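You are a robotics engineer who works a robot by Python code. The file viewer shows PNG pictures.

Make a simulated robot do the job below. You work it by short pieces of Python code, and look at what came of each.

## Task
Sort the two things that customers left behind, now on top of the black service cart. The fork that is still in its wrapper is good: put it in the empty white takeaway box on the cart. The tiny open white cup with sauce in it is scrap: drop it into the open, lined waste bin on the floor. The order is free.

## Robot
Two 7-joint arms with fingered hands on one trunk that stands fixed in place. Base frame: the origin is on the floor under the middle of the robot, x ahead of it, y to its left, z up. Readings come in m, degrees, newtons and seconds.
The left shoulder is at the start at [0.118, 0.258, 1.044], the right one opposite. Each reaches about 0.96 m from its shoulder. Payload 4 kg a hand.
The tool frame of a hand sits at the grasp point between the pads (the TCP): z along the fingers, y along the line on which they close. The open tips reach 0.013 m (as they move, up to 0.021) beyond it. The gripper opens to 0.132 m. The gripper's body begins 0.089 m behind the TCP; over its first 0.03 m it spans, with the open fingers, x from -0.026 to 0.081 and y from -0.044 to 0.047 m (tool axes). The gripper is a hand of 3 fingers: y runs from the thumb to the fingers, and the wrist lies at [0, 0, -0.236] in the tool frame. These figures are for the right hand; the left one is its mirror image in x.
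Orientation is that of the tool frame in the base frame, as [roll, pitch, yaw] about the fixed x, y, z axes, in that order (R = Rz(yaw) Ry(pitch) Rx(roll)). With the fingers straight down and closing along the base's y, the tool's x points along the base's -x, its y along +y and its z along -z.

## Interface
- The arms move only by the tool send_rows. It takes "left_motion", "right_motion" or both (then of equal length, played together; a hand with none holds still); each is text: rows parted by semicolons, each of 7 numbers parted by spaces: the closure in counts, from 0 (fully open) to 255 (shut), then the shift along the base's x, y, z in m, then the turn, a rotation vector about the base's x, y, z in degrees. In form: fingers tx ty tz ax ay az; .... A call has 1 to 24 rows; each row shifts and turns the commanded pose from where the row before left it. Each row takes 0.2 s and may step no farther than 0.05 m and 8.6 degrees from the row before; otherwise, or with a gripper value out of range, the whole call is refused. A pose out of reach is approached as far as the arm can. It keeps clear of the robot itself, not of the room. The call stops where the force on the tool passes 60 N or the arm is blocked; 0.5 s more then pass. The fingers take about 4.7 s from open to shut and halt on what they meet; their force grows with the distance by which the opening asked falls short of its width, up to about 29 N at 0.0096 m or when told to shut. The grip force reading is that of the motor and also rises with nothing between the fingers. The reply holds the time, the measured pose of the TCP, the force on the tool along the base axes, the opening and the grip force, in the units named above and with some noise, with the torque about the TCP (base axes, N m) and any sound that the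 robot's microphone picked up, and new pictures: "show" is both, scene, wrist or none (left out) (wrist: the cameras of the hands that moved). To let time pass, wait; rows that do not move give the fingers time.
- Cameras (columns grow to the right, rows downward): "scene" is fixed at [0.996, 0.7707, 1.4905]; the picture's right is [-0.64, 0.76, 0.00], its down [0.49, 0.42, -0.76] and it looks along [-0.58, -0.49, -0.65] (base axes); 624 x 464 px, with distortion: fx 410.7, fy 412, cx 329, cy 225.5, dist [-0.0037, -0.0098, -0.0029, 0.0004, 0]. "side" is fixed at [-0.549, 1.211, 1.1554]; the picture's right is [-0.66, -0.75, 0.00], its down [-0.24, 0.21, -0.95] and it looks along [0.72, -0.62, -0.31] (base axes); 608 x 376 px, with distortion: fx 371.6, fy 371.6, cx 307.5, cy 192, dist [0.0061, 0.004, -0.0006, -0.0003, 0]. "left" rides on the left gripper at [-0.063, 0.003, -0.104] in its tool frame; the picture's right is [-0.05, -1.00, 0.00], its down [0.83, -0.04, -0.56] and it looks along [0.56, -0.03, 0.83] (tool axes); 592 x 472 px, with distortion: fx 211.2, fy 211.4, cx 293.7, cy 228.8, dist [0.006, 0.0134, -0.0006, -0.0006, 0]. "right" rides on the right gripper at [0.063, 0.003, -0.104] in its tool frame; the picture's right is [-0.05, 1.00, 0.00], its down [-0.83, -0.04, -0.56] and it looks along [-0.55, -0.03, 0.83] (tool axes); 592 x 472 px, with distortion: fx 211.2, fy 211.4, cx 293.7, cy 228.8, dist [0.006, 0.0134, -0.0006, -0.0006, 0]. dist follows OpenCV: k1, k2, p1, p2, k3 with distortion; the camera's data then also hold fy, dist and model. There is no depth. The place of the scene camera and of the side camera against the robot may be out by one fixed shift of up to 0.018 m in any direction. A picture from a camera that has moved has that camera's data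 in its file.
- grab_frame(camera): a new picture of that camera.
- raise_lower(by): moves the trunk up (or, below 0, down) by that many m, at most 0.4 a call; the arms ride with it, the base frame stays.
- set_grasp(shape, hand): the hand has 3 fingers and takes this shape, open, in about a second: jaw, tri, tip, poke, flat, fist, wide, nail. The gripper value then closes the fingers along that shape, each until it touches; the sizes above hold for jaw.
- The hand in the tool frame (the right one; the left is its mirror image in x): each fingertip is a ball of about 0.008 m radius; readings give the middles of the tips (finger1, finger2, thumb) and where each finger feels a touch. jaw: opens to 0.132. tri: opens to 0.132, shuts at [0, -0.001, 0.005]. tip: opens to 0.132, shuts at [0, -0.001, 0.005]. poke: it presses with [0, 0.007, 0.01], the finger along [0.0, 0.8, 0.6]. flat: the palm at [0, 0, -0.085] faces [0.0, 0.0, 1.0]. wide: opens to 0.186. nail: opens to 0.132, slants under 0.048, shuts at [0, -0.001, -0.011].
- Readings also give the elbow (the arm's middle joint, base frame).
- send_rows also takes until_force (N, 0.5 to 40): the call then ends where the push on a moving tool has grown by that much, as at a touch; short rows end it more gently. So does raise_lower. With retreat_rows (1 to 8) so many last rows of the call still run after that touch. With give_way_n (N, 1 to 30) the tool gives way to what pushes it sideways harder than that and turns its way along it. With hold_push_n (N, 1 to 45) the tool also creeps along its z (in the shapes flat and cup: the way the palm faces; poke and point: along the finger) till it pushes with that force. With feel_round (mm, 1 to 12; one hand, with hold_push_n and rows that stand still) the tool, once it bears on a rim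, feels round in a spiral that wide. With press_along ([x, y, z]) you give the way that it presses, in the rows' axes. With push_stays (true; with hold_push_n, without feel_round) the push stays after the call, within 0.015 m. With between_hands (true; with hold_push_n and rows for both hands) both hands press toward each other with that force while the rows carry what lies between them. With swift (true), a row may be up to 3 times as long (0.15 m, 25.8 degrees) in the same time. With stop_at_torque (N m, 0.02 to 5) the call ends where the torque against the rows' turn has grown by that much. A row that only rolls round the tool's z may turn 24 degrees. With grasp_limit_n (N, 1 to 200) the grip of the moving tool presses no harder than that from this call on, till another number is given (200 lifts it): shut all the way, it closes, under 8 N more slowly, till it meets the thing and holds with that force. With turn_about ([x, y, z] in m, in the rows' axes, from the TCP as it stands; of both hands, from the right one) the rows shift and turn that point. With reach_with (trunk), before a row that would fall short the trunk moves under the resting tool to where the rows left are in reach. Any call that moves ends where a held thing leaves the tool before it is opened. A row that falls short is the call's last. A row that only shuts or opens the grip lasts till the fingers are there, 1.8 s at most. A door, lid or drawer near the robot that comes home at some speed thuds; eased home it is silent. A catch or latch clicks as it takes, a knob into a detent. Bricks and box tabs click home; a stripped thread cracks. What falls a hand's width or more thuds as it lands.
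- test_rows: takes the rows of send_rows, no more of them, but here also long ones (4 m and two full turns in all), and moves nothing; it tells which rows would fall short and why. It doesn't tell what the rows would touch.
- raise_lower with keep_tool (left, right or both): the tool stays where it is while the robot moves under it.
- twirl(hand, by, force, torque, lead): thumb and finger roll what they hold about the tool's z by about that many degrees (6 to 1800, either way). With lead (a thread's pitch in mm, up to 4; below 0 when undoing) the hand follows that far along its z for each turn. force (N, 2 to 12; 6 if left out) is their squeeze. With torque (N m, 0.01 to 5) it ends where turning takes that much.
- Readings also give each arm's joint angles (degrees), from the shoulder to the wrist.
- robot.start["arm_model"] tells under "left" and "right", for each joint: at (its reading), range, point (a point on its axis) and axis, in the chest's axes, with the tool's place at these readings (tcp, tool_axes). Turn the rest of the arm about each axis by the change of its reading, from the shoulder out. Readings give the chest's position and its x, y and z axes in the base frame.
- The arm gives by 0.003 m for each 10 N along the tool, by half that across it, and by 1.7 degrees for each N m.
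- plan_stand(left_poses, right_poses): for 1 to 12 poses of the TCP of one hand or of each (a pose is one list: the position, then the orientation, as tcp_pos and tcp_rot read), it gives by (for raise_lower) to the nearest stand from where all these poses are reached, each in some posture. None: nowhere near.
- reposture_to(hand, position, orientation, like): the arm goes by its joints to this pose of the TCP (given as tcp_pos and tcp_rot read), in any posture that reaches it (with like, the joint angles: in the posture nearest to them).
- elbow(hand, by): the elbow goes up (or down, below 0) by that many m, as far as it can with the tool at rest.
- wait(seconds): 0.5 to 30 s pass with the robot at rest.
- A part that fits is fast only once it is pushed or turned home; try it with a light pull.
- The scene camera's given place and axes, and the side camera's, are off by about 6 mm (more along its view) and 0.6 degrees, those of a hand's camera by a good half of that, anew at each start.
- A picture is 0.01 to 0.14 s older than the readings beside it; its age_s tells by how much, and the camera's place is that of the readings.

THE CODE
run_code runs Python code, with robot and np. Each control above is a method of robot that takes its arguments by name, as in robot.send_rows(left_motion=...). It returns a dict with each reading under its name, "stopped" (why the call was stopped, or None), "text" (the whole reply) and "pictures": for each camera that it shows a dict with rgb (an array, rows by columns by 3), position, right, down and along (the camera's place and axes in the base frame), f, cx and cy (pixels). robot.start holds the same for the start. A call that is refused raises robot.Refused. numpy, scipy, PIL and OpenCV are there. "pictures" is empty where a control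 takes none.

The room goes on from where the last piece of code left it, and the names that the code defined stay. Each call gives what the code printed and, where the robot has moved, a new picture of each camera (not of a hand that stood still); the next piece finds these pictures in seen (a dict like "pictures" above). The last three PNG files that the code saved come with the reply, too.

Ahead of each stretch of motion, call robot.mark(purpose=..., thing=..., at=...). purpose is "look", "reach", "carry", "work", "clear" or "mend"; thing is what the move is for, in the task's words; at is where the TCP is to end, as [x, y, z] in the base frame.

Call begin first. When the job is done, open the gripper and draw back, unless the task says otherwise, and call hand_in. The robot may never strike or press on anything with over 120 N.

Request:
begin()

```text
The code runs in /workdir/runs/start0.
clock: 0.0
left_tcp_pos: [0.4291, 0.4897, 1.2226]
left_tcp_rot: [180.0, 0.0, -179.9]
left_wrist_force: [-1.3, -0.3, 0.4]
left_torque: [0.0, 0.02, 0.02]
left_width: 0.1318
left_grip_force: 0.1
left_shape: jaw
left_fingertips: [[-0.0119, 0.0748, 0.0049], [0.0111, 0.0744, 0.0046], [0.0002, -0.0746, 0.0033]]
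left_joint angles: [32.4, 134.2, 5.8, 78.0, -48.2, 115.5, -95.0]
left_elbow: [0.0909, 0.5, 1.2841]
right_tcp_pos: [0.5641, -0.006, 1.1528]
right_tcp_rot: [-180.0, -0.1, 180.0]
right_wrist_force: [-0.6, 0.0, 0.1]
right_torque: [-0.01, 0.02, 0.01]
right_width: 0.1319
right_grip_force: 0.0
right_shape: jaw
right_fingertips: [[0.0118, 0.0739, 0.0051], [-0.0122, 0.0737, 0.0052], [0.0006, -0.0748, 0.0032]]
right_joint angles: [139.0, 14.7, -73.5, 82.8, 118.4, -115.2, -11.2]
right_elbow: [0.4029, -0.3121, 1.2191]
trunk travel left (down, up): [-0.1, 0.362]
chest position: [0.0859, 0.0018, 1.0559]
chest axes: [[0.9436, -0.0004, -0.3312], [-0.0002, 1.0, -0.0017], [0.3312, 0.0017, 0.9435]]
at 0 s; pictures: scene, right, left, side
```

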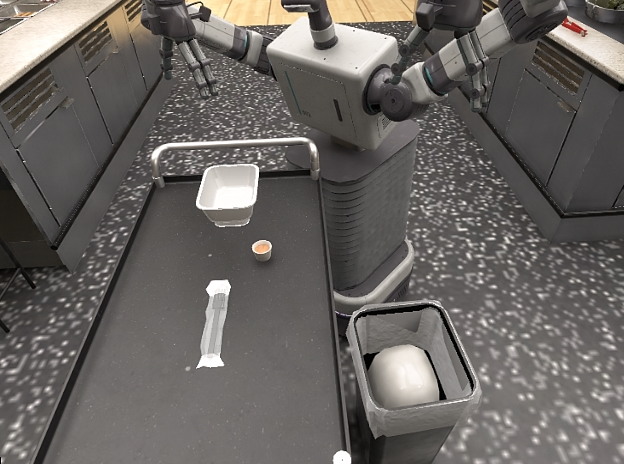

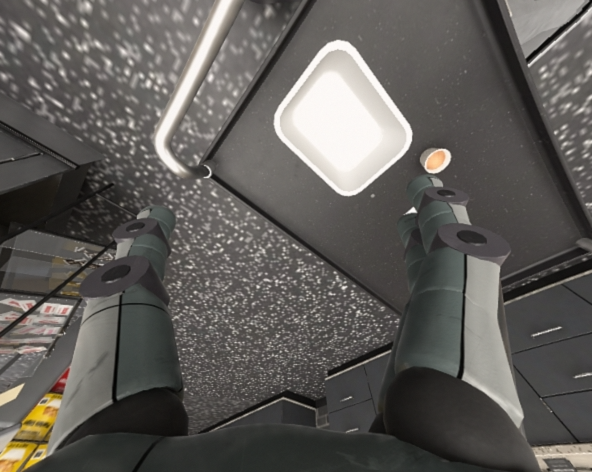

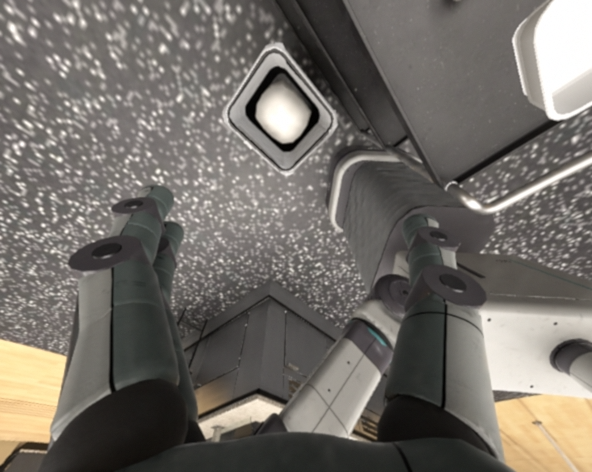

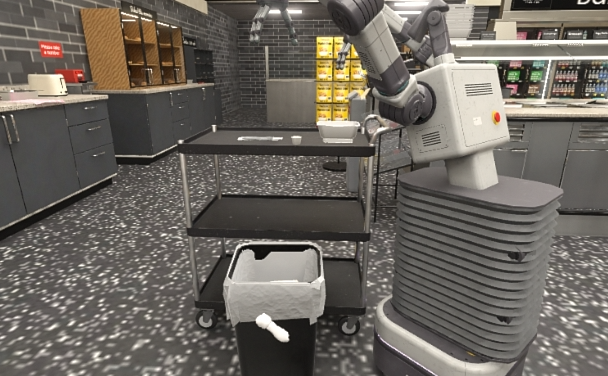

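```python
from PIL import Image
import cv2, json
S=robot.start
print(S.keys())
for k,p in S['pictures'].items():
    print(k,{a:b for a,b in p.items() if a!='rgb'})
print(json.dumps(S['arm_model']))
def crop(p,box,s,name):
    im=Image.fromarray(p['rgb']).crop(box); im=im.resize((im.width*s,im.height*s),Image.BICUBIC); im.save(name)
P=S['pictures']
crop(P['scene'],(170,150,310,390),5,'a.png')
crop(P['right'],(260,20,480,240),5,'b.png')
crop(P['side'],(220,105,390,175),7,'c.png')
```

```text
dict_keys(['stopped', 'text', 'clock', 'left_tcp_pos', 'left_tcp_rot', 'left_wrist_force', 'left_torque', 'left_width', 'left_grip_force', 'left_shape', 'left_fingertips', 'left_joint angles', 'left_elbow', 'right_tcp_pos', 'right_tcp_rot', 'right_wrist_force', 'right_torque', 'right_width', 'right_grip_force', 'right_shape', 'right_fingertips', 'right_joint angles', 'right_elbow', 'trunk travel left (down, up)', 'chest position', 'chest axes', 'pictures', 'arm_model'])
scene {'position': array([0.996 , 0.7707, 1.4905]), 'right': array([-0.6449,  0.7643,  0.    ]), 'down': array([ 0.4941,  0.4169, -0.763 ]), 'along': array([-0.5831, -0.492 , -0.6464]), 'f': 410.7, 'cx': 329.0, 'cy': 225.5, 'fy': 412.0, 'dist': array([-0.0037, -0.0098, -0.0029,  0.0004,  0.    ]), 'model': 'radial', 'age_s': 0.113}
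right {'position': array([ 0.4998, -0.0027,  1.2555]), 'right': array([ 0.0508,  0.9987, -0.003 ]), 'down': array([ 0.8309, -0.0406,  0.555 ]), 'along': array([ 0.5541, -0.0307, -0.8319]), 'f': 211.2, 'cx': 293.7, 'cy': 228.8, 'fy': 211.4, 'dist': array([ 0.006 ,  0.0134, -0.0006, -0.0006,  0.    ]), 'model': 'radial', 'age_s': 0.027}
left {'position': array([0.4922, 0.4923, 1.3278]), 'right': array([ 5.380e-02, -9.986e-01, -5.000e-04]), 'down': array([-0.8298, -0.045 ,  0.5562]), 'along': array([-0.5555, -0.0295, -0.831 ]), 'f': 211.2, 'cx': 293.7, 'cy': 228.8, 'fy': 211.4, 'dist': array([ 0.006 ,  0.0134, -0.0006, -0.0006,  0.    ]), 'model': 'radial', 'age_s': 0.043}
side {'position': array([-0.549 ,  1.211 ,  1.1554]), 'right': array([-0.6572, -0.7537,  0.    ]), 'down': array([-0.2373,  0.207 , -0.9491]), 'along': array([ 0.7153, -0.6238, -0.3149]), 'f': 371.6, 'cx': 307.5, 'cy': 192.0, 'fy': 371.6, 'dist': array([ 0.0061,  0.004 , -0.0006, -0.0003,  0.    ]), 'model': 'radial', 'age_s': 0.09}
{"left": {"at": [32.37, 134.15, 5.81, 78.04, -48.19, 115.45, -95.01], "range": [[-66.0, 170.0], [-23.0, 147.0], [-147.0, 147.0], [2.0, 144.0], [-164.0, 164.0], [-115.0, 115.0], [-172.0, 172.0]], "point": [[0.0347, 0.1829, 0.0], [0.0346, 0.2564, 0.0001], [-0.0037, 0.3294, 0.06], [-0.0679, 0.4975, 0.2186], [-0.0009, 0.5294, 0.317], [0.1827, 0.4845, 0.4976], [0.2011, 0.4846, 0.4458]], "axis": [[0.0006, -1.0, -0.0016], [0.8421, -0.0004, 0.5394], [0.3761, -0.7164, -0.5877], [0.4699, 0.6941, -0.5453], [-0.7033, -0.0789, -0.7065], [-0.0843, 0.9961, -0.0273], [-0.3351, -0.0026, 0.9422]], "slides": [false, false, false, false, false, false, false], "tcp": [0.2619, 0.4851, 0.2749], "tool_axes": [[-0.9422, -0.0013, -0.3351], [-0.0021, 1.0, 0.002], [0.3351, 0.0026, -0.9422]]}, "right": {"at":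 [139.02, 14.74, -73.45, 82.8, 118.38, -115.17, -11.18], "range": [[-66.0, 170.0], [-23.0, 147.0], [-147.0, 147.0], [2.0, 144.0], [-164.0, 164.0], [-115.0, 115.0], [-172.0, 172.0]], "point": [[0.0349, -0.1864, -0.0006], [0.0349, -0.26, -0.0007], [0.0992, -0.286, 0.0739], [0.2474, -0.3175, 0.2599], [0.27, -0.2234, 0.3363], [0.3358, -0.0114, 0.4744], [0.3542, -0.0112, 0.4225]], "axis": [[0.0006, -1.0, -0.0016], [0.7581, 0.0015, -0.6521], [0.6308, -0.2552, 0.7327], [-0.7738, -0.2768, 0.5697], [0.0221, 0.8871, 0.4611], [0.9248, -0.1934, 0.3278], [0.3345, 0.0021, -0.9424]], "slides": [false, false, false, false, false, false, false], "tcp": [0.4149, -0.0109, 0.2516], "tool_axes": [[-0.9424, -0.0005, -0.3345], [-0.0012, 1.0, 0.0018], [0.3345, 0.0021, -0.9424]]}}
at 0 s; pictures: a.png, b.png, c.png
```

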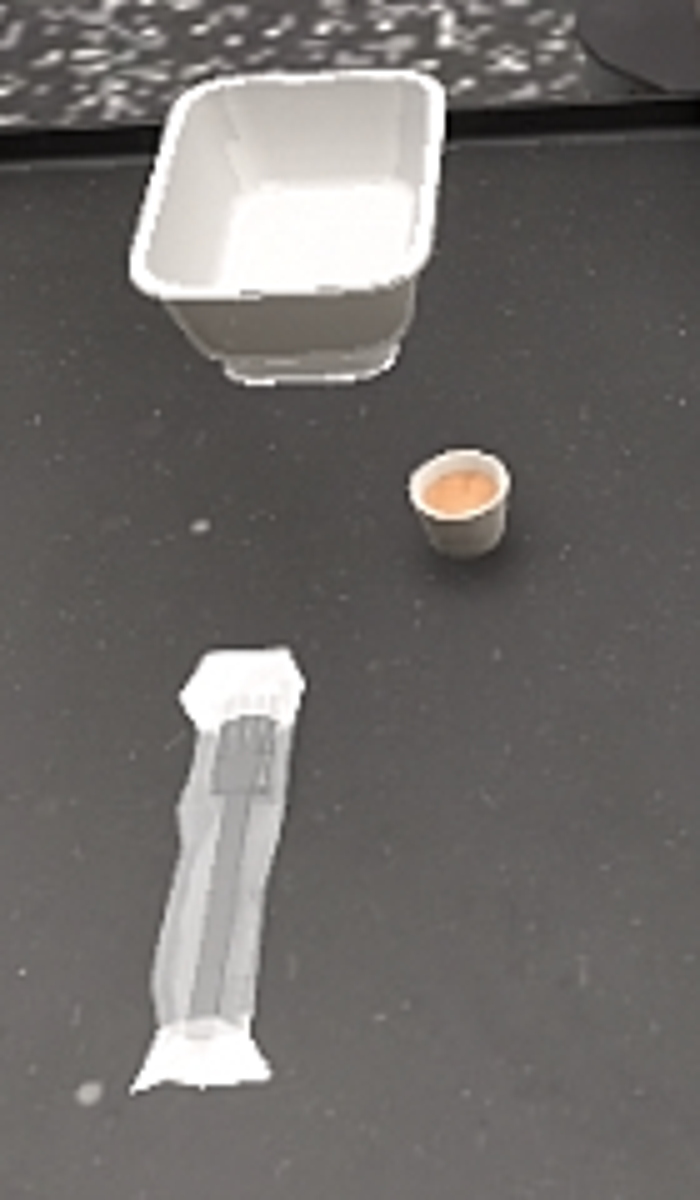

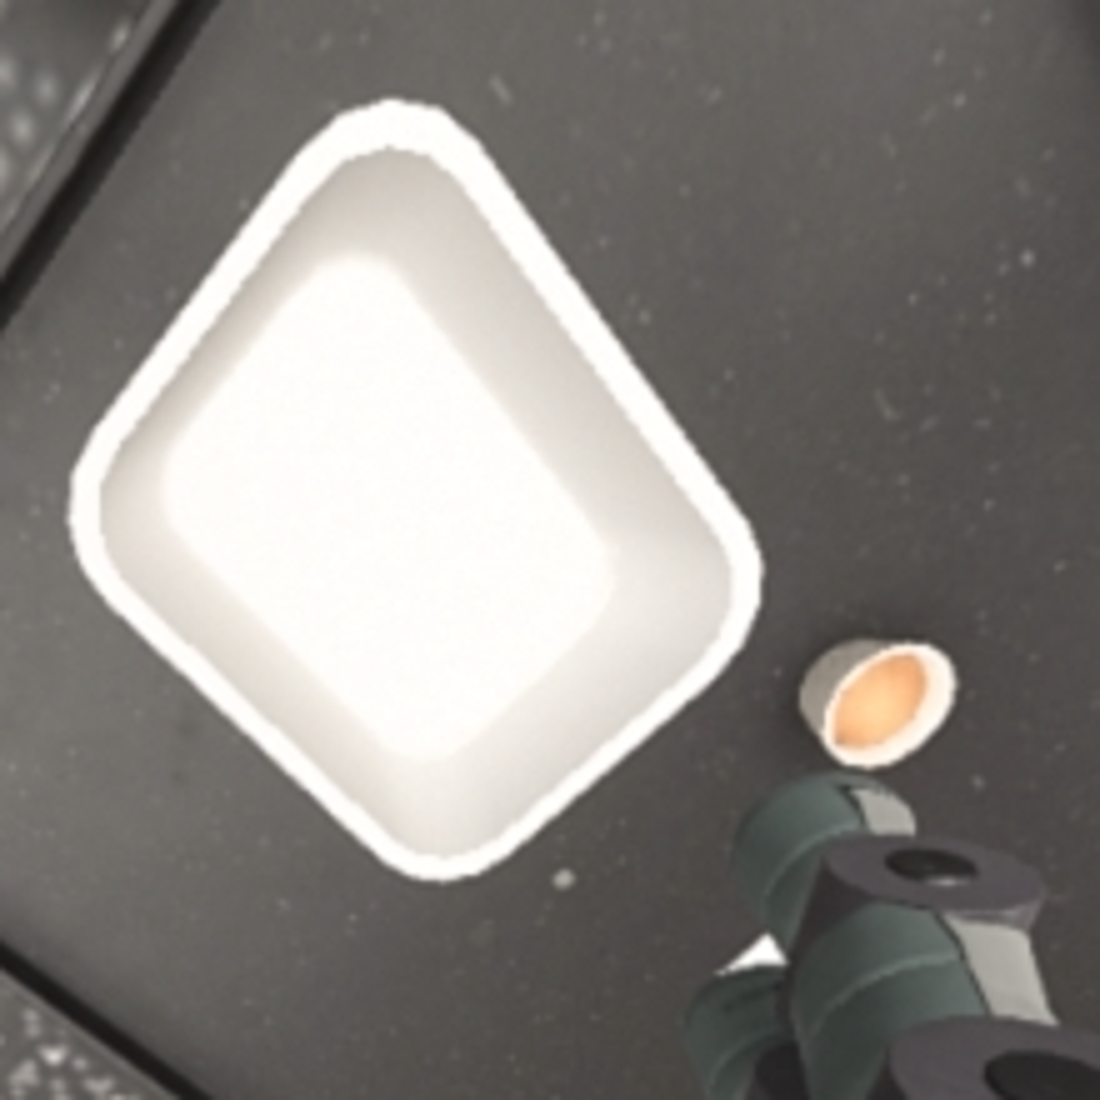

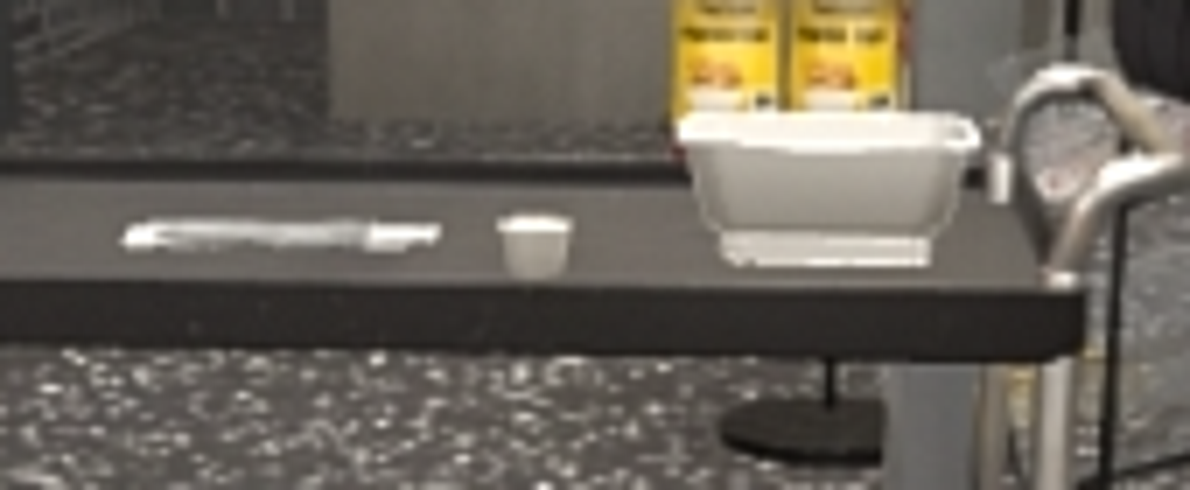

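```python
np.set_printoptions(precision=4,suppress=True)
def ray(p,u,v):
    K=np.array([[p['f'],0,p['cx']],[0,p.get('fy',p['f']),p['cy']],[0,0,1.]])
    x,y=cv2.undistortPoints(np.array([[[u,v]]],float),K,np.array(p['dist'],float))[0,0]
    d=x*np.array(p['right'])+y*np.array(p['down'])+np.array(p['along'])
    return np.array(p['position'],float),d/np.linalg.norm(d)
def proj(p,X):
    K=np.array([[p['f'],0,p['cx']],[0,p.get('fy',p['f']),p['cy']],[0,0,1.]])
    X=np.atleast_2d(X)-p['position']; C=np.c_[X@p['right'],X@p['down'],X@p['along']]
    return cv2.projectPoints(C,np.zeros(3),np.zeros(3),K,np.array(p['dist'],float))[0][:,0]
def tri(*rs):
    A=np.zeros((3,3));b=np.zeros(3)
    for o,d in rs:
        M=np.eye(3)-np.outer(d,d);A+=M;b+=M@o
    X=np.linalg.solve(A,b)
    return X,[round(float(np.linalg.norm(np.cross(X-o,d))),4) for o,d in rs]
def onz(r,z):
    o,d=r; return o+d*(z-o[2])/d[2]
def C(p,x0,y0,s):
    return lambda u,v: ray(p,x0+(u+.5)/s-.5,y0+(v+.5)/s-.5)
sc=C(P['scene'],170,150,5); rc=C(P['right'],260,20,5); sd=C(P['side'],220,105,7)
print('cup rim',tri(sc(460,484),rc(888,704)),tri(sc(460,484),rc(888,704),sd(535,221)),tri(sc(460,484),sd(535,221)))
print('speck',tri(sc(200,526),rc(563,879)))
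print('box corners')
for a,b in [((432,80),(395,100)),((195,83),(70,515)),((140,287),(440,882)),((420,280),(763,580))]:
    print(tri(sc(*a),rc(*b)))
print('fork ends',tri(sc(245,652),sd(435,234)),tri(sc(203,1083),sd(125,238)))
crop(P['scene'],(330,280,500,464),5,'a.png')
crop(P['left'],(210,30,360,190),6,'b.png')
crop(P['side'],(205,225,345,376),6,'c.png')
```

```text
cup rim (array([0.608 , 0.2417, 0.8883]), [0.0105, 0.0105]) (array([0.6131, 0.2479, 0.8917]), [0.0115, 0.013, 0.0093]) (array([0.6085, 0.2602, 0.8991]), [0.0034, 0.0034])
speck (array([0.6802, 0.1502, 0.8625]), [0.0095, 0.0095])
box corners
(array([0.4492, 0.0555, 0.9364]), [0.0117, 0.0117])
(array([ 0.5293, -0.0264,  0.9444]), [0.0096, 0.0096])
(array([0.6426, 0.0818, 0.9386]), [0.0094, 0.0094])
(array([0.5572, 0.1674, 0.931 ]), [0.0104, 0.0104])
fork ends (array([0.7168, 0.2493, 0.8767]), [0.0049, 0.0049]) (array([0.8449, 0.3891, 0.8732]), [0.0057, 0.0057])
at 0 s; pictures: a.png, b.png, c.png
```

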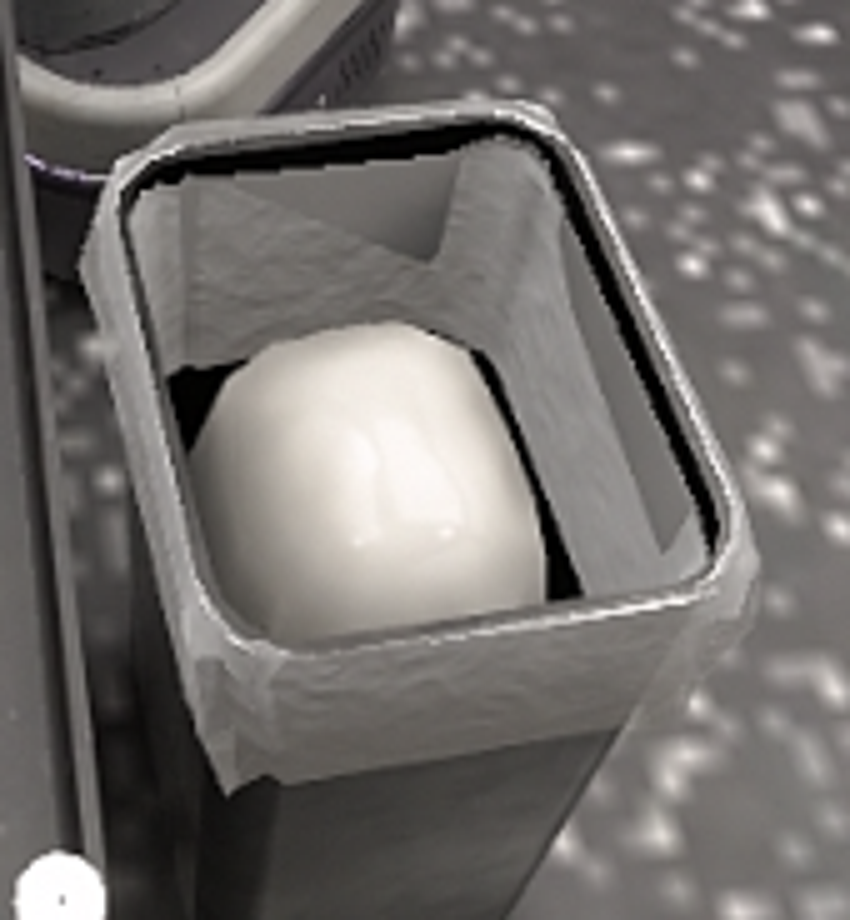

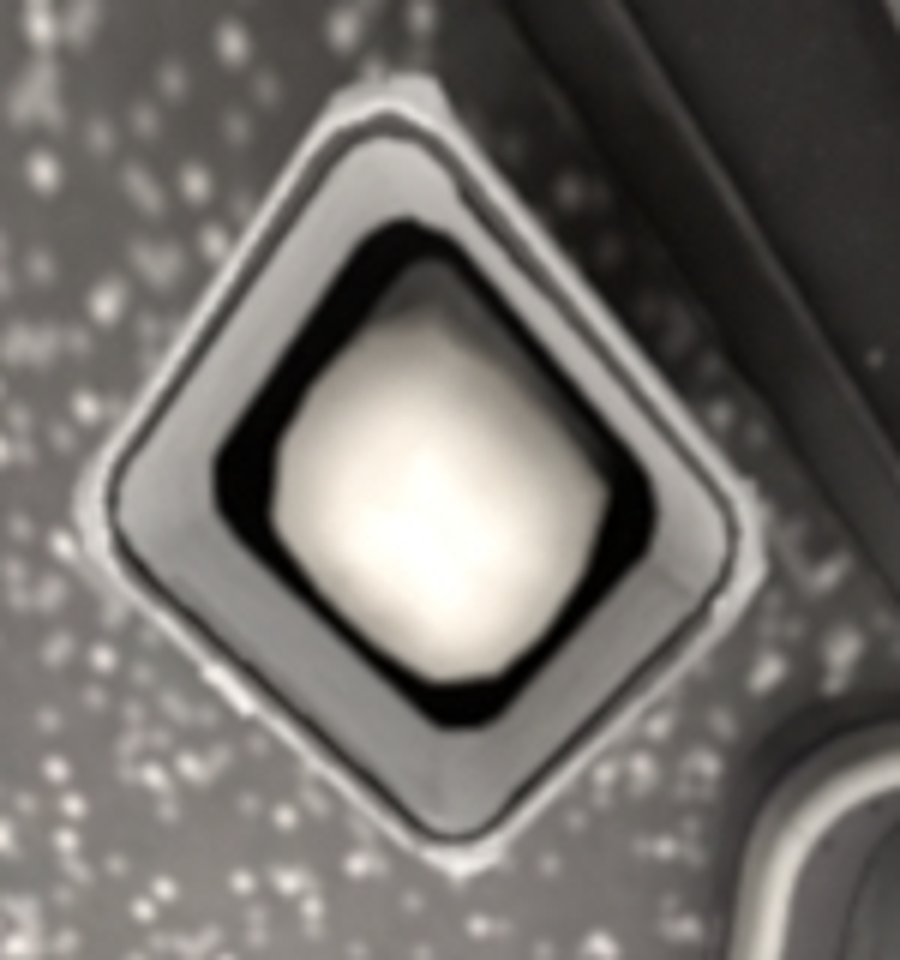

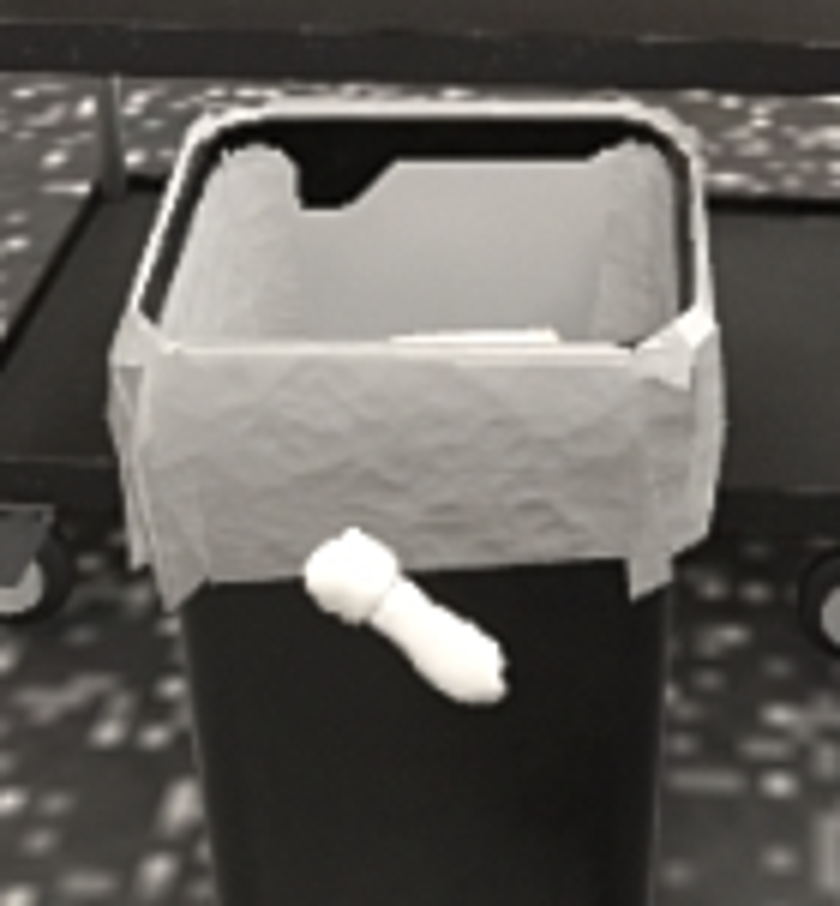

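```python
from scipy.spatial.transform import Rotation as Rot
from PIL import ImageDraw
def RR(e): return Rot.from_euler('xyz',e,degrees=True)
def tips(r,h): return np.array(r[h+'_tcp_pos'])+RR(r[h+'_tcp_rot']).apply(r[h+'_fingertips'])
def cropm(p,box,s,name,pts=(),gam=1):
    a=(255*(p['rgb']/255.)**gam).astype(np.uint8)
    im=Image.fromarray(a).crop(box); im=im.resize((im.width*s,im.height*s),Image.BICUBIC)
    d=ImageDraw.Draw(im)
    if len(pts):
      for u,v in proj(p,np.array(pts)):
        x=(u-box[0]+.5)*s-.5;y=(v-box[1]+.5)*s-.5
        d.ellipse((x-3,y-3,x+3,y+3),fill=(255,0,0))
    im.save(name)
T=np.r_[tips(S,'left'),tips(S,'right')]
print(proj(P['scene'],T),proj(P['side'],T))
cropm(P['scene'],(140,30,240,120),8,'a.png',T,.7)
cropm(P['scene'],(380,40,510,130),8,'b.png',T,.7)
cropm(P['side'],(235,0,375,85),8,'c.png',T,.7)
s2=C(P['scene'],330,280,5); l2=C(P['left'],210,30,6); d2=C(P['side'],205,225,6)
for a,b,c in [((135,165),(742,545),(675,125)),((545,122),(452,850),(685,345)),((722,575),(100,515),(150,345)),((235,640),(385,108),(220,120))]:
    print(tri(s2(*a),l2(*b),d2(*c)))
```

```text
[[465.988  121.0233]
 [472.6824 115.3874]
 [385.712   91.1538]
 [204.1772 100.1855]
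 [194.1698 104.0961]
 [157.772   82.5737]] [[251.8012  46.073 ]
 [256.3071  45.629 ]
 [293.9087  47.1813]
 [341.585   70.5487]
 [337.3744  70.5639]
 [363.7512  69.9503]]
(array([0.3885, 0.3521, 0.5264]), [0.0128, 0.0162, 0.0073])
(array([0.2027, 0.514 , 0.5195]), [0.0134, 0.0155, 0.0054])
(array([0.39  , 0.7198, 0.5158]), [0.0085, 0.0089, 0.0032])
(array([0.5743, 0.5587, 0.5264]), [0.0068, 0.0066, 0.0057])
at 0 s; pictures: a.png, b.png, c.png
```

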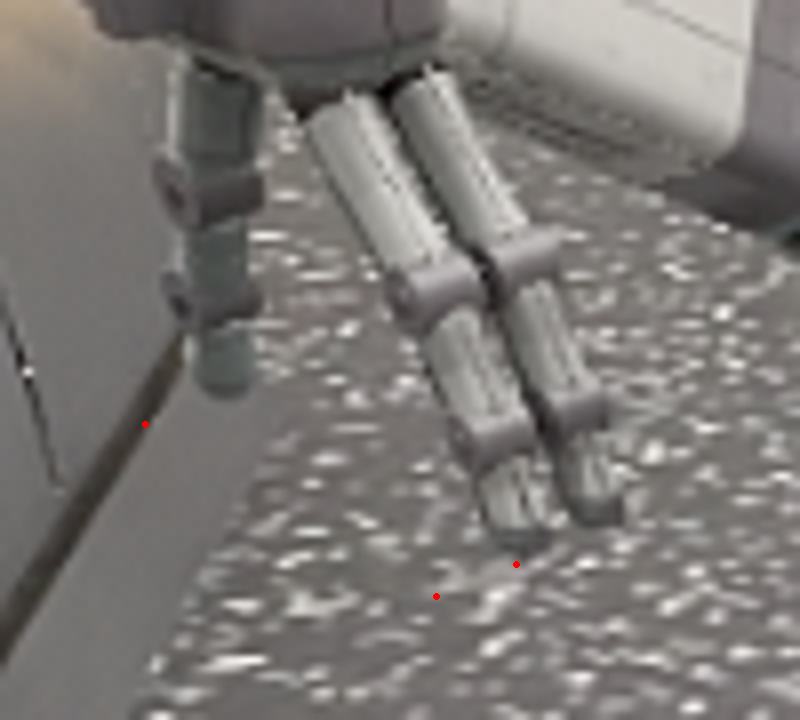

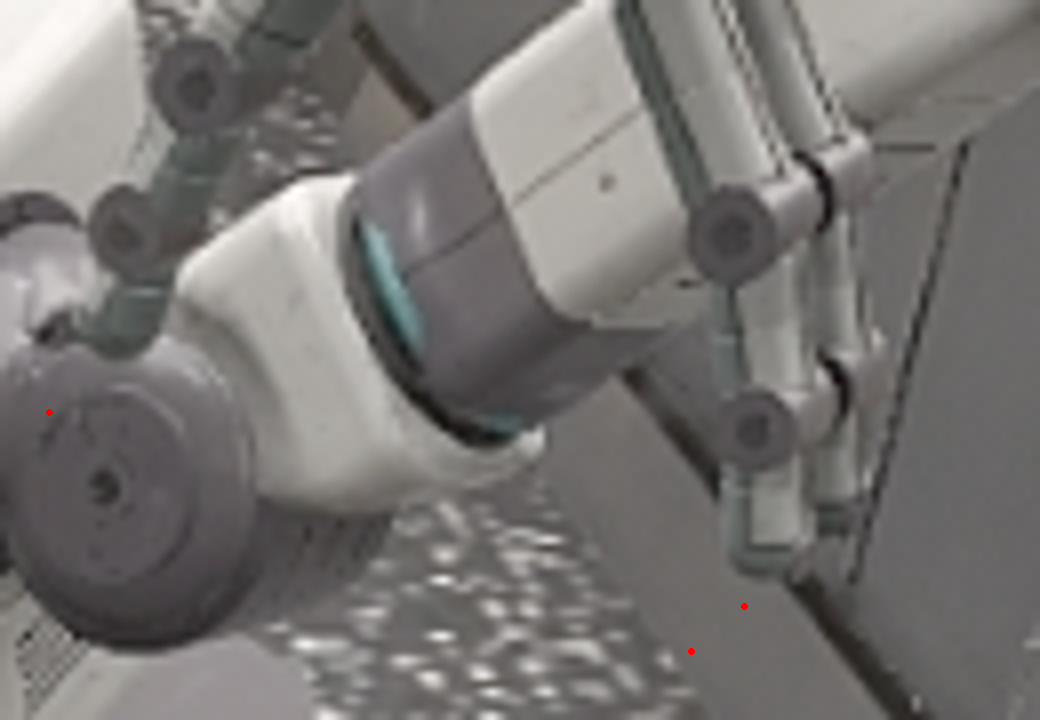

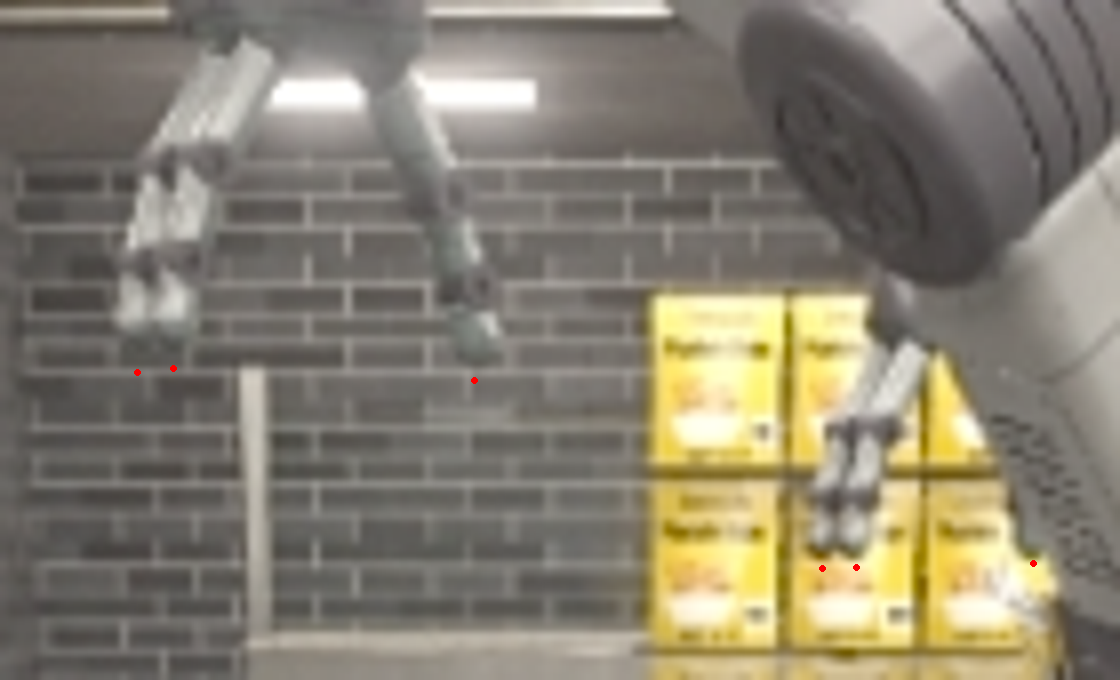

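```python
from scipy.optimize import least_squares
def px(x0,y0,s): return lambda u,v:(x0+(u+.5)/s-.5,y0+(v+.5)/s-.5)
def adj(p,dt,dr):
    q=dict(p); R=Rot.from_rotvec(dr)
    q['position']=np.array(p['position'])+dt
    for k in('right','down','along'): q[k]=R.apply(np.array(p[k]))
    return q
def adjh(p,dt,dr):
    M=np.c_[p['right'],p['down'],p['along']]; return adj(p,M@dt,M@dr)
a=px(140,30,8);b=px(380,40,8);c=px(235,0,8)
known=[('scene',T[0],b(765,542)),('scene',T[1],b(822,500)),('scene',T[2],b(120,325)),('scene',T[3],a(595,503)),('scene',T[4],a(517,533)),('scene',T[5],a(222,370)),
('side',T[0],c(135,330)),('side',T[1],c(175,328)),('side',T[2],c(477,343)),('side',T[3],c(853,542)),('side',T[4],c(822,543)),('side',T[5],c(1030,542))]
s1=px(170,150,5);r1=px(260,20,5);d1=px(220,105,7);s2_=px(330,280,5);l2_=px(210,30,6);d2_=px(205,225,6)
views={'scene':('scene',P['scene']),'side':('side',P['side']),'r0':('right',P['right']),'l0':('left',P['left'])}
pts={'cup':[('scene',s1(460,484)),('r0',r1(888,704)),('side',d1(535,221))],
'speck':[('scene',s1(200,526)),('r0',r1(563,879))],
'b0':[('scene',s1(436,78)),('r0',r1(395,100))],'b1':[('scene',s1(195,83)),('r0',r1(70,515))],
'b2':[('scene',s1(138,287)),('r0',r1(440,882))],'b3':[('scene',s1(420,280)),('r0',r1(763,580))],
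'f0':[('scene',s1(245,652)),('side',d1(435,234))],'f1':[('scene',s1(203,1083)),('side',d1(125,238))]}
for i,(a_,b_,c_) in enumerate([((135,165),(742,545),(675,125)),((545,122),(452,850),(685,345)),((722,575),(100,515),(150,345)),((235,640),(385,108),(220,120))]):
    pts['bin%d'%i]=[('scene',s2_(*a_)),('l0',l2_(*b_)),('side',d2_(*c_))]
def cam(x,kind,p):
    if kind=='scene': return adj(p,x[0:3]+x[3:6],x[6:9])
    if kind=='side': return adj(p,x[0:3]+x[9:12],x[12:15])
    if kind=='right': return adjh(p,x[15:18],x[18:21])
    return adjh(p,x[21:24],x[24:27])
sig=np.r_[[.01]*3,[.005]*3,[.008]*3,[.005]*3,[.008]*3,[.0025]*3,[.005]*3,[.0025]*3,[.005]*3]
def BA():
    names=list(pts)
    X0=np.array([tri(*[ray(views[v][1],*uv) for v,uv in pts[n]])[0] for n in names])
    def res(x):
        cs={v:cam(x,*views[v]) for v in views}
        r=[x[:27]/sig]
        for v,X,uv in known: r.append((proj(cs[v],X)[0]-uv)/.8)
        for i,n in enumerate(names):
            w=2.5 if n.startswith('bin') else 1.2 if n[0] in 'bf' else .5
            for v,uv in pts[n]: r.append((proj(cs[v],x[27+3*i:30+3*i])[0]-uv)/w)
        return np.concatenate(r)
    o=least_squares(res,np.r_[np.zeros(27),X0.ravel()],x_scale=.01)
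    print('cost',o.cost,len(o.fun)); print(o.x[:27].reshape(-1,3))
    W={n:o.x[27+3*i:30+3*i] for i,n in enumerate(names)}
    for n in W: print(n,W[n])
    return o.x[:27],W
cal,W=BA()
SC=cam(cal,'scene',P['scene']);SD=cam(cal,'side',P['side']);RC=cam(cal,'right',P['right'])
sc=C(SC,170,150,5); rc=C(RC,260,20,5); sd=C(SD,220,105,7)
zt=W['speck'][2]
print('cup dia',np.linalg.norm(onz(sc(409,487),W['cup'][2])-onz(sc(511,481),W['cup'][2])))
for n,uv in dict(tl=(205,652),tr=(288,650),wl=(181,695),wr=(305,685),nl=(197,735),nr=(292,735),ml=(178,870),mr=(274,870),ll=(155,980),lr=(258,980),el=(131,1092),er=(271,1077),h0=(238,795),h1=(203,1035)).items(): print(n,onz(sc(*uv),zt+.006))
```

```text
cost 8.313220218309487 109
[[ 0.0139  0.003  -0.0103]
 [ 0.0045  0.0009 -0.0017]
 [-0.0079 -0.0057  0.006 ]
 [-0.0011 -0.0002 -0.0009]
 [-0.0029  0.0043 -0.0082]
 [ 0.0012  0.0023  0.0002]
 [-0.0031  0.0014  0.0032]
 [ 0.0011  0.0001 -0.0001]
 [-0.0002  0.0029  0.0022]]
cup [0.6242 0.2447 0.8795]
speck [0.6982 0.1521 0.8515]
b0 [0.4609 0.0533 0.9258]
b1 [ 0.5424 -0.032   0.9287]
b2 [0.6608 0.0821 0.9264]
b3 [0.5718 0.169  0.9211]
f0 [0.7347 0.2329 0.8578]
f1 [0.8642 0.3749 0.8536]
bin0 [0.3972 0.3407 0.5056]
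bin1 [0.2086 0.5056 0.5006]
bin2 [0.3991 0.7139 0.4961]
bin3 [0.5848 0.5502 0.503 ]
cup dia 0.04336774692277353
tl [0.7449 0.2197 0.8575]
tr [0.7224 0.2447 0.8575]
wl [0.7653 0.2311 0.8575]
wr [0.7299 0.2648 0.8575]
nl [0.7738 0.2527 0.8575]
nr [0.7497 0.2812 0.8575]
ml [0.8176 0.2996 0.8575]
mr [0.7948 0.3266 0.8575]
ll [0.8514 0.3318 0.8575]
lr [0.828  0.3594 0.8575]
el [0.8828 0.3615 0.8575]
er [0.8489 0.3928 0.8575]
h0 [0.7818 0.2887 0.8575]
h1 [0.8539 0.3623 0.8575]
at 0 s; pictures: none, as the robot has not moved
```

```python
from scipy.interpolate import PchipInterpolator
def pose(r,h): return np.array(r[h+'_tcp_pos'],float),RR(r[h+'_tcp_rot'])
def ease(n,a=.25):
    t=np.linspace(0,1,1001); v=np.minimum(1,np.minimum(t,1-t)/a); v=np.sin(v*np.pi/2); s=np.cumsum(v); s=(s-s[0])/(s[-1]-s[0])
    return np.interp(np.linspace(0,1,n+1),t,s)
def bez(cp,s):
    cp=np.array(cp,float); from math import comb
    t=np.linspace(0,1,400)[:,None]; k=len(cp)-1
    B=sum(comb(k,i)*t**i*(1-t)**(k-i)*cp[i] for i in range(k+1))
    L=np.r_[0,np.cumsum(np.linalg.norm(np.diff(B,axis=0),axis=1))]
    if L[-1]<1e-9: return np.repeat(cp[:1],len(s),0)
    return np.c_[[np.interp(s,L/L[-1],B[:,j]) for j in range(3)]].T
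def path(cp,R0,R1,n,rw=(0,1)):
    s=ease(n); X=bez(cp,s); rv=(R1*R0.inv()).as_rotvec()
    q=np.clip((s-rw[0])/(rw[1]-rw[0]),0,1)
    return X,[Rot.from_rotvec(rv*k)*R0 for k in q]
def rows(X,Rs,g):
    n=len(X)-1; g=[g]*n if np.isscalar(g) else g; out=[]
    for i in range(n):
        d=X[i+1]-X[i]; w=(Rs[i+1]*Rs[i].inv()).as_rotvec(degrees=True)
        assert np.linalg.norm(d)<=.05 and np.linalg.norm(w)<=8.6,(i,d,w)
        out.append('%d %.5f %.5f %.5f %.3f %.3f %.3f'%(g[i],*d,*w))
    return '; '.join(out)
def down(yaw): return Rot.from_euler('z',yaw,degrees=True)*RR([180,0,180])
pl,Rl=pose(S,'left'); pr,Rr=pose(S,'right')
pre=np.array([0.800,0.305,0.935])
LM=rows(*path([pl,[0.76,0.325,1.09],pre],Rl,down(47.5),18),150)
RM=rows(*path([pr,[0.55,-0.24,1.14]],Rr,Rr,18),0)
print(robot.test_rows(left_motion=LM,right_motion=RM)['text'])
print(robot.test_rows(left_motion=LM+'; 150 0 0 -0.08 0 0 0; 255 0 0 0.12 0 0 0; 255 -0.235 -0.23 0 18.4 -16.9 0; 255 0 0 -0.08 0 0 0')['text'])
def rect(p,cx,cy,z,yaw,w,h,res,name,gam=1):
    u=np.array([np.cos(np.radians(yaw)),np.sin(np.radians(yaw)),0]); v=np.array([-u[1],u[0],0])
    a,b=np.meshgrid(np.arange(-w/2,w/2,res),np.arange(h/2,-h/2,-res))
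    X=np.array([cx,cy,z])+a.reshape(-1,1)*u+b.reshape(-1,1)*v
    uv=proj(p,X).astype(np.float32)
    im=cv2.remap(p['rgb'],uv[:,0].reshape(a.shape),uv[:,1].reshape(a.shape),cv2.INTER_CUBIC)
    im=Image.fromarray((255*(im/255.)**gam).astype(np.uint8)); d=ImageDraw.Draw(im)
    for i in np.arange(-30,31):
        for j in np.arange(-30,31):
            x=(i*.01+w/2)/res;y=(j*.01+h/2)/res; k=3 if i==j==0 else 2 if i%5==0 and j%5==0 else .6
            d.ellipse((x-k,y-k,x+k,y+k),fill=(255,0,0))
    if name: im.save(name)
    return im
rect(SC,.8,.305,.857,47.5,.25,.1,.00025,'a.png')
rect(RC,.559,.068,.925,45,.25,.2,.00025,'b.png',2)
rect(RC,.559,.068,.860,45,.25,.2,.00025,'c.png',4)
```

```text
left hand would fall short: row 14, 15, 16 (row 14: joint 2 at its end (1 is at the shoulder); short by 0.031 m and 3.0 degrees; another posture of the arm reaches the last pose; with reach_with the robot looks for a place from which the rows are in reach)
left fingertips at the last pose, as now bent (base frame): [[0.752, 0.362, 0.933], [0.736, 0.344, 0.933], [0.854, 0.253, 0.934]]
right fingertips at the last pose, as now bent (base frame): [[0.537, -0.168, 1.135], [0.561, -0.168, 1.135], [0.549, -0.317, 1.136]]
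left hand would fall short: row 14, 15, 16, 17, 18, 19, 20, 21, 22 (row 14: joint 2 at its end (1 is at the shoulder); short by 0.031 m and 3.0 degrees; another posture of the arm reaches the last pose; with reach_with the robot looks for a place from which the rows are in reach)
left fingertips at the last pose, as now bent (base frame): [[0.518, 0.133, 0.898], [0.503, 0.117, 0.888], [0.62, 0.024, 0.894]]
at 0 s; pictures: scene, side, a.png, b.png, c.png
```

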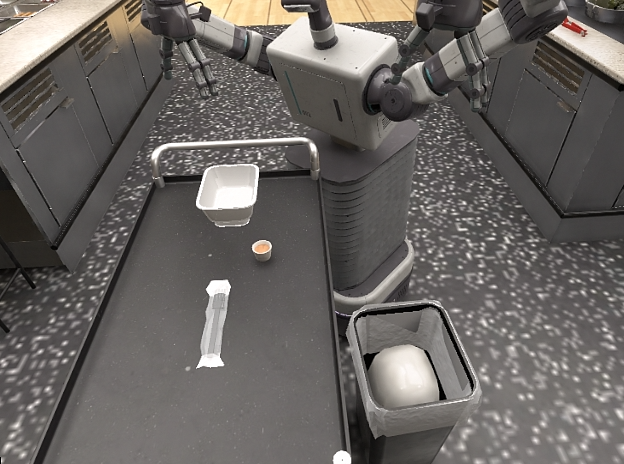

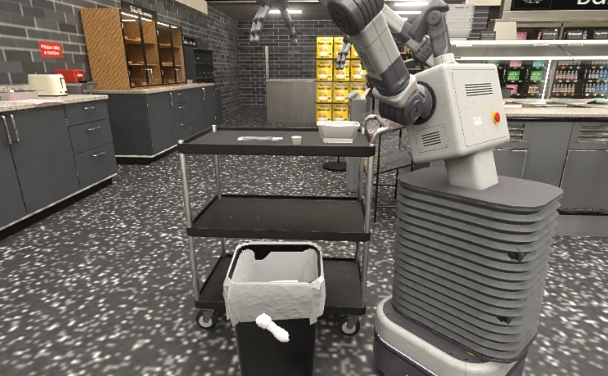

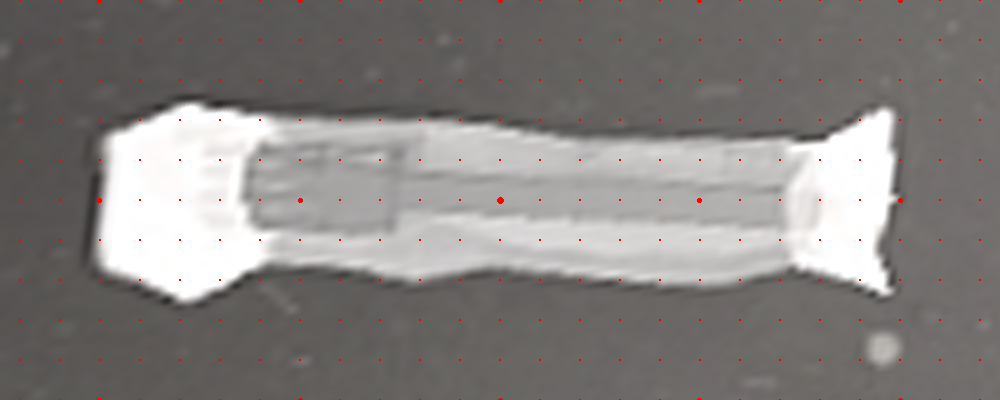

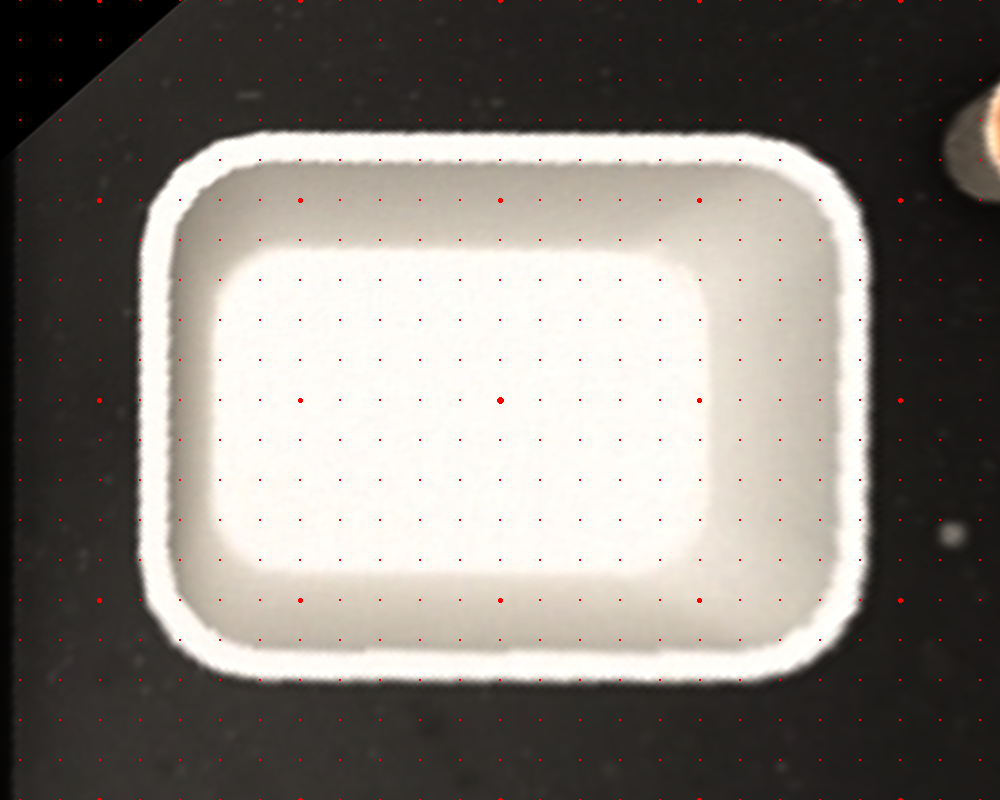

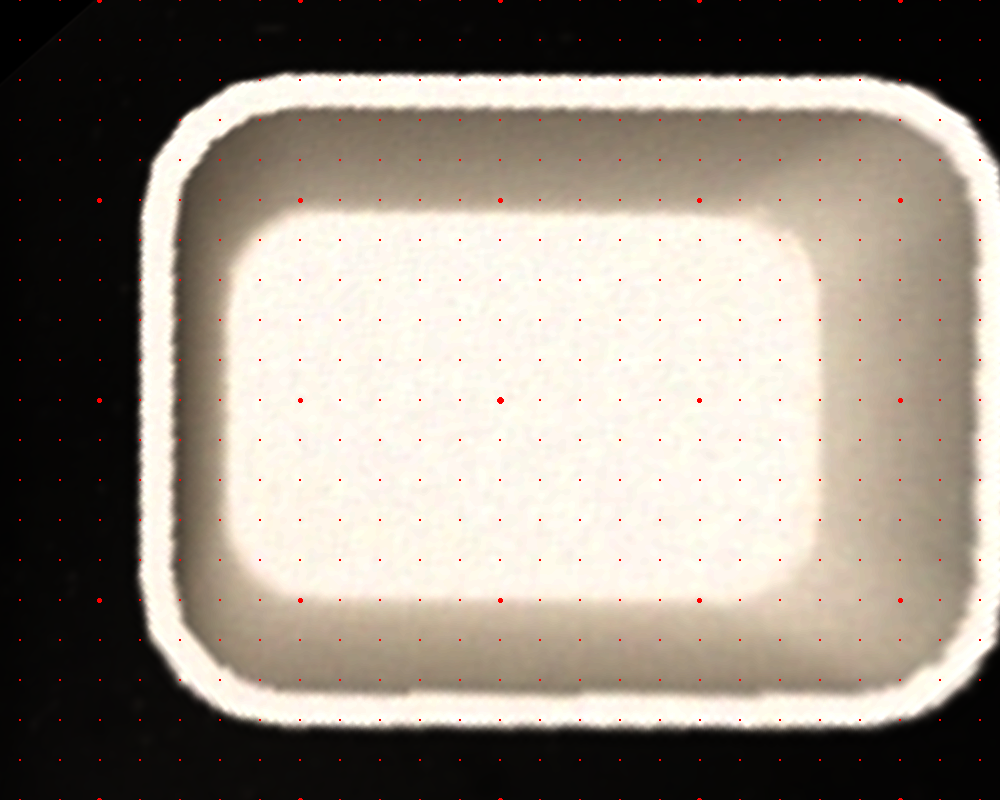

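```python
AM=S['arm_model']
def fk(h,q,r=S):
    m=AM[h]; R=np.eye(3);t=np.zeros(3);J=[]
    for i in range(7):
        p=np.array(m['point'][i]);ax=np.array(m['axis'][i]);ax=ax/np.linalg.norm(ax)
        J.append(R@p+t)
        Ri=Rot.from_rotvec(ax*np.radians(q[i]-m['at'][i])).as_matrix()
        t=R@(p-Ri@p)+t;R=R@Ri
    Cc=np.array(r['chest axes']).T;c=np.array(r['chest position'])
    return Cc@(R@m['tcp']+t)+c, Cc@R@np.array(m['tool_axes']).T, np.array(J)@Cc.T+c
print(fk('left',AM['left']['at']))
def ik(h,p,R,q0,r=S,w=.002):
    lim=np.array(AM[h]['range']); q0=np.clip(q0,lim[:,0]+.5,lim[:,1]-.5)
    def f(q):
        a,b,_=fk(h,q,r)
        m=np.maximum(0,20-np.minimum(q-lim[:,0],lim[:,1]-q))
        return np.r_[(a-p)*100,Rot.from_matrix(b@R.as_matrix().T).as_rotvec()*30,(q-q0)*w*.2,m*w*3]
    o=least_squares(f,q0,bounds=(lim[:,0],lim[:,1]),max_nfev=80)
    return o.x,np.linalg.norm(o.fun[:6])
v45=np.array([-np.sin(np.pi/4),np.cos(np.pi/4),0])
tg={'pre':(pre,down(47)),'fork':([.8,.305,.86],down(47)),'box':([.575,.085,.92],Rot.from_rotvec(-v45*np.radians(18))*down(45)),'cup':([.624,.245,.872],down(45)),'bin':([.397,.528,.55],down(45))}
rng=np.random.default_rng(0);lim=np.array(AM['left']['range'])
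for n,(p,R) in tg.items():
    print(n)
    for k in range(14):
        q0=np.array(AM['left']['at']) if k==0 else rng.uniform(lim[:,0],lim[:,1])
        q,e=ik('left',np.array(p),R,q0)
        if e<.1 or k==0: print('  ',np.round(q),round(e,2),fk('left',q)[2][3])
```

```text
(array([0.424 , 0.4873, 1.2277]), array([[-1.    , -0.0015,  0.0041],
       [-0.0015,  1.    ,  0.0009],
       [-0.0041,  0.0009, -1.    ]]), array([[0.1186, 0.1847, 1.0441],
       [0.1185, 0.2582, 1.0441],
       [0.1022, 0.3313, 1.1132],
       [0.0941, 0.4997, 1.2838],
       [0.1899, 0.5317, 1.3544],
       [0.423 , 0.4871, 1.4641],
       [0.4232, 0.4871, 1.4091]]))
pre
   [-60. 147.  89.  44. -87.  97. -32.] 2.6 [0.4154 0.4168 1.1004]
   [ 129.   22. -128.   29.  -55.   93.  -41.] 0.0 [0.4308 0.3596 1.1369]
   [ 128.  -14.  123.   29. -123.  -93.  127.] 0.01 [0.4421 0.1998 1.1351]
   [121.  23. -96.  28. -83.  99. -39.] 0.0 [0.4362 0.3645 1.1087]
   [137. -11. 129.  50.  48.  85. -70.] 0.0 [0.4276 0.215  1.1821]
   [ 125.   23. -113.   28.  -68.   96.  -40.] 0.0 [0.4334 0.3629 1.1237]
   [ 126.   23. -114.   28.  -68.   95.  -40.] 0.0 [0.4333 0.3628 1.124 ]
fork
   [-66. 147.  88.  44. -88.  92. -32.] 1.85 [0.4196 0.4168 1.0692]
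   [ 132.   22. -129.   56.  125.  -79.  160.] 0.0 [0.4248 0.365  1.1499]
   [100. -18.  62.  58. 112. 106. -77.] 0.0 [0.4483 0.18   1.005 ]
   [133. -13. 131.  55.  50.  77. -72.] 0.0 [0.4353 0.2047 1.1591]
   [108. -18.  72.  34. -75. -99. 123.] 0.0 [0.4507 0.1803 1.0478]
   [110. -19.  80.  34. -82. -97. 122.] 0.0 [0.4502 0.1791 1.0564]
   [133. -13. 131.  55.  50.  77. -72.] 0.0 [0.4353 0.2044 1.1588]
box
   [-57. 147.  91. 101. -93. 100.  21.] 2.1 [0.4113 0.4168 1.1187]
   [131.  28. -99.  97. -87.  96.  22.] 0.0 [0.4123 0.3901 1.157 ]
   [ 138.   27. -107.   97.  -82.   91.   21.] 0.0 [0.4014 0.3842 1.1874]
cup
   [-46. 131.  65.  90. -74.  85.  -8.] 0.0 [0.347  0.495  1.1343]
   [ 132.   49. -112.   90.  -75.   86.   -8.] 0.0 [0.3479 0.4965 1.1277]
   [114.  51. -88.  89. -87.  96.  -6.] 0.0 [0.3559 0.5022 1.0668]
   [116.  51. -90.  89. -86.  95.  -6.] 0.0 [0.3552 0.5023 1.0721]
   [ 114.   53.  -86.  111.   96.  -96. -167.] 0.0 [0.3481 0.5096 1.066 ]
bin
   [  3.  97. -30.  99. -90.  43. -37.] 0.0 [0.1516 0.5974 1.0597]
   [  22.   -6.   38.  109.   -6. -107.   95.] 0.0 [0.1587 0.2449 0.7056]
   [ 102.   96. -128.  119.   65.  -52.  167.] 0.0 [0.1053 0.5986 1.0262]
   [109.  -6. 130.  99. -82. -51.  39.] 0.0 [0.4589 0.2456 1.0235]
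   [109.  -6. 129.  99. -82. -51.  39.] 0.0 [0.4587 0.2442 1.0218]
   [  46.  -21.   79.  115.  149.   99. -129.] 0.0 [0.2748 0.1674 0.7547]
   [ 48.  93. -72.  99. -94.  47. -37.] 0.0 [0.1319 0.599  1.0402]
   [-32. 129. -27. 105. -30.  10. -71.] 0.0 [0.2933 0.532  1.1484]
   [ -7.  32.  17. 116.  36. -95. 135.] 0.0 [0.0234 0.4464 0.776 ]
at 0 s; pictures: none, as the robot has not moved
```

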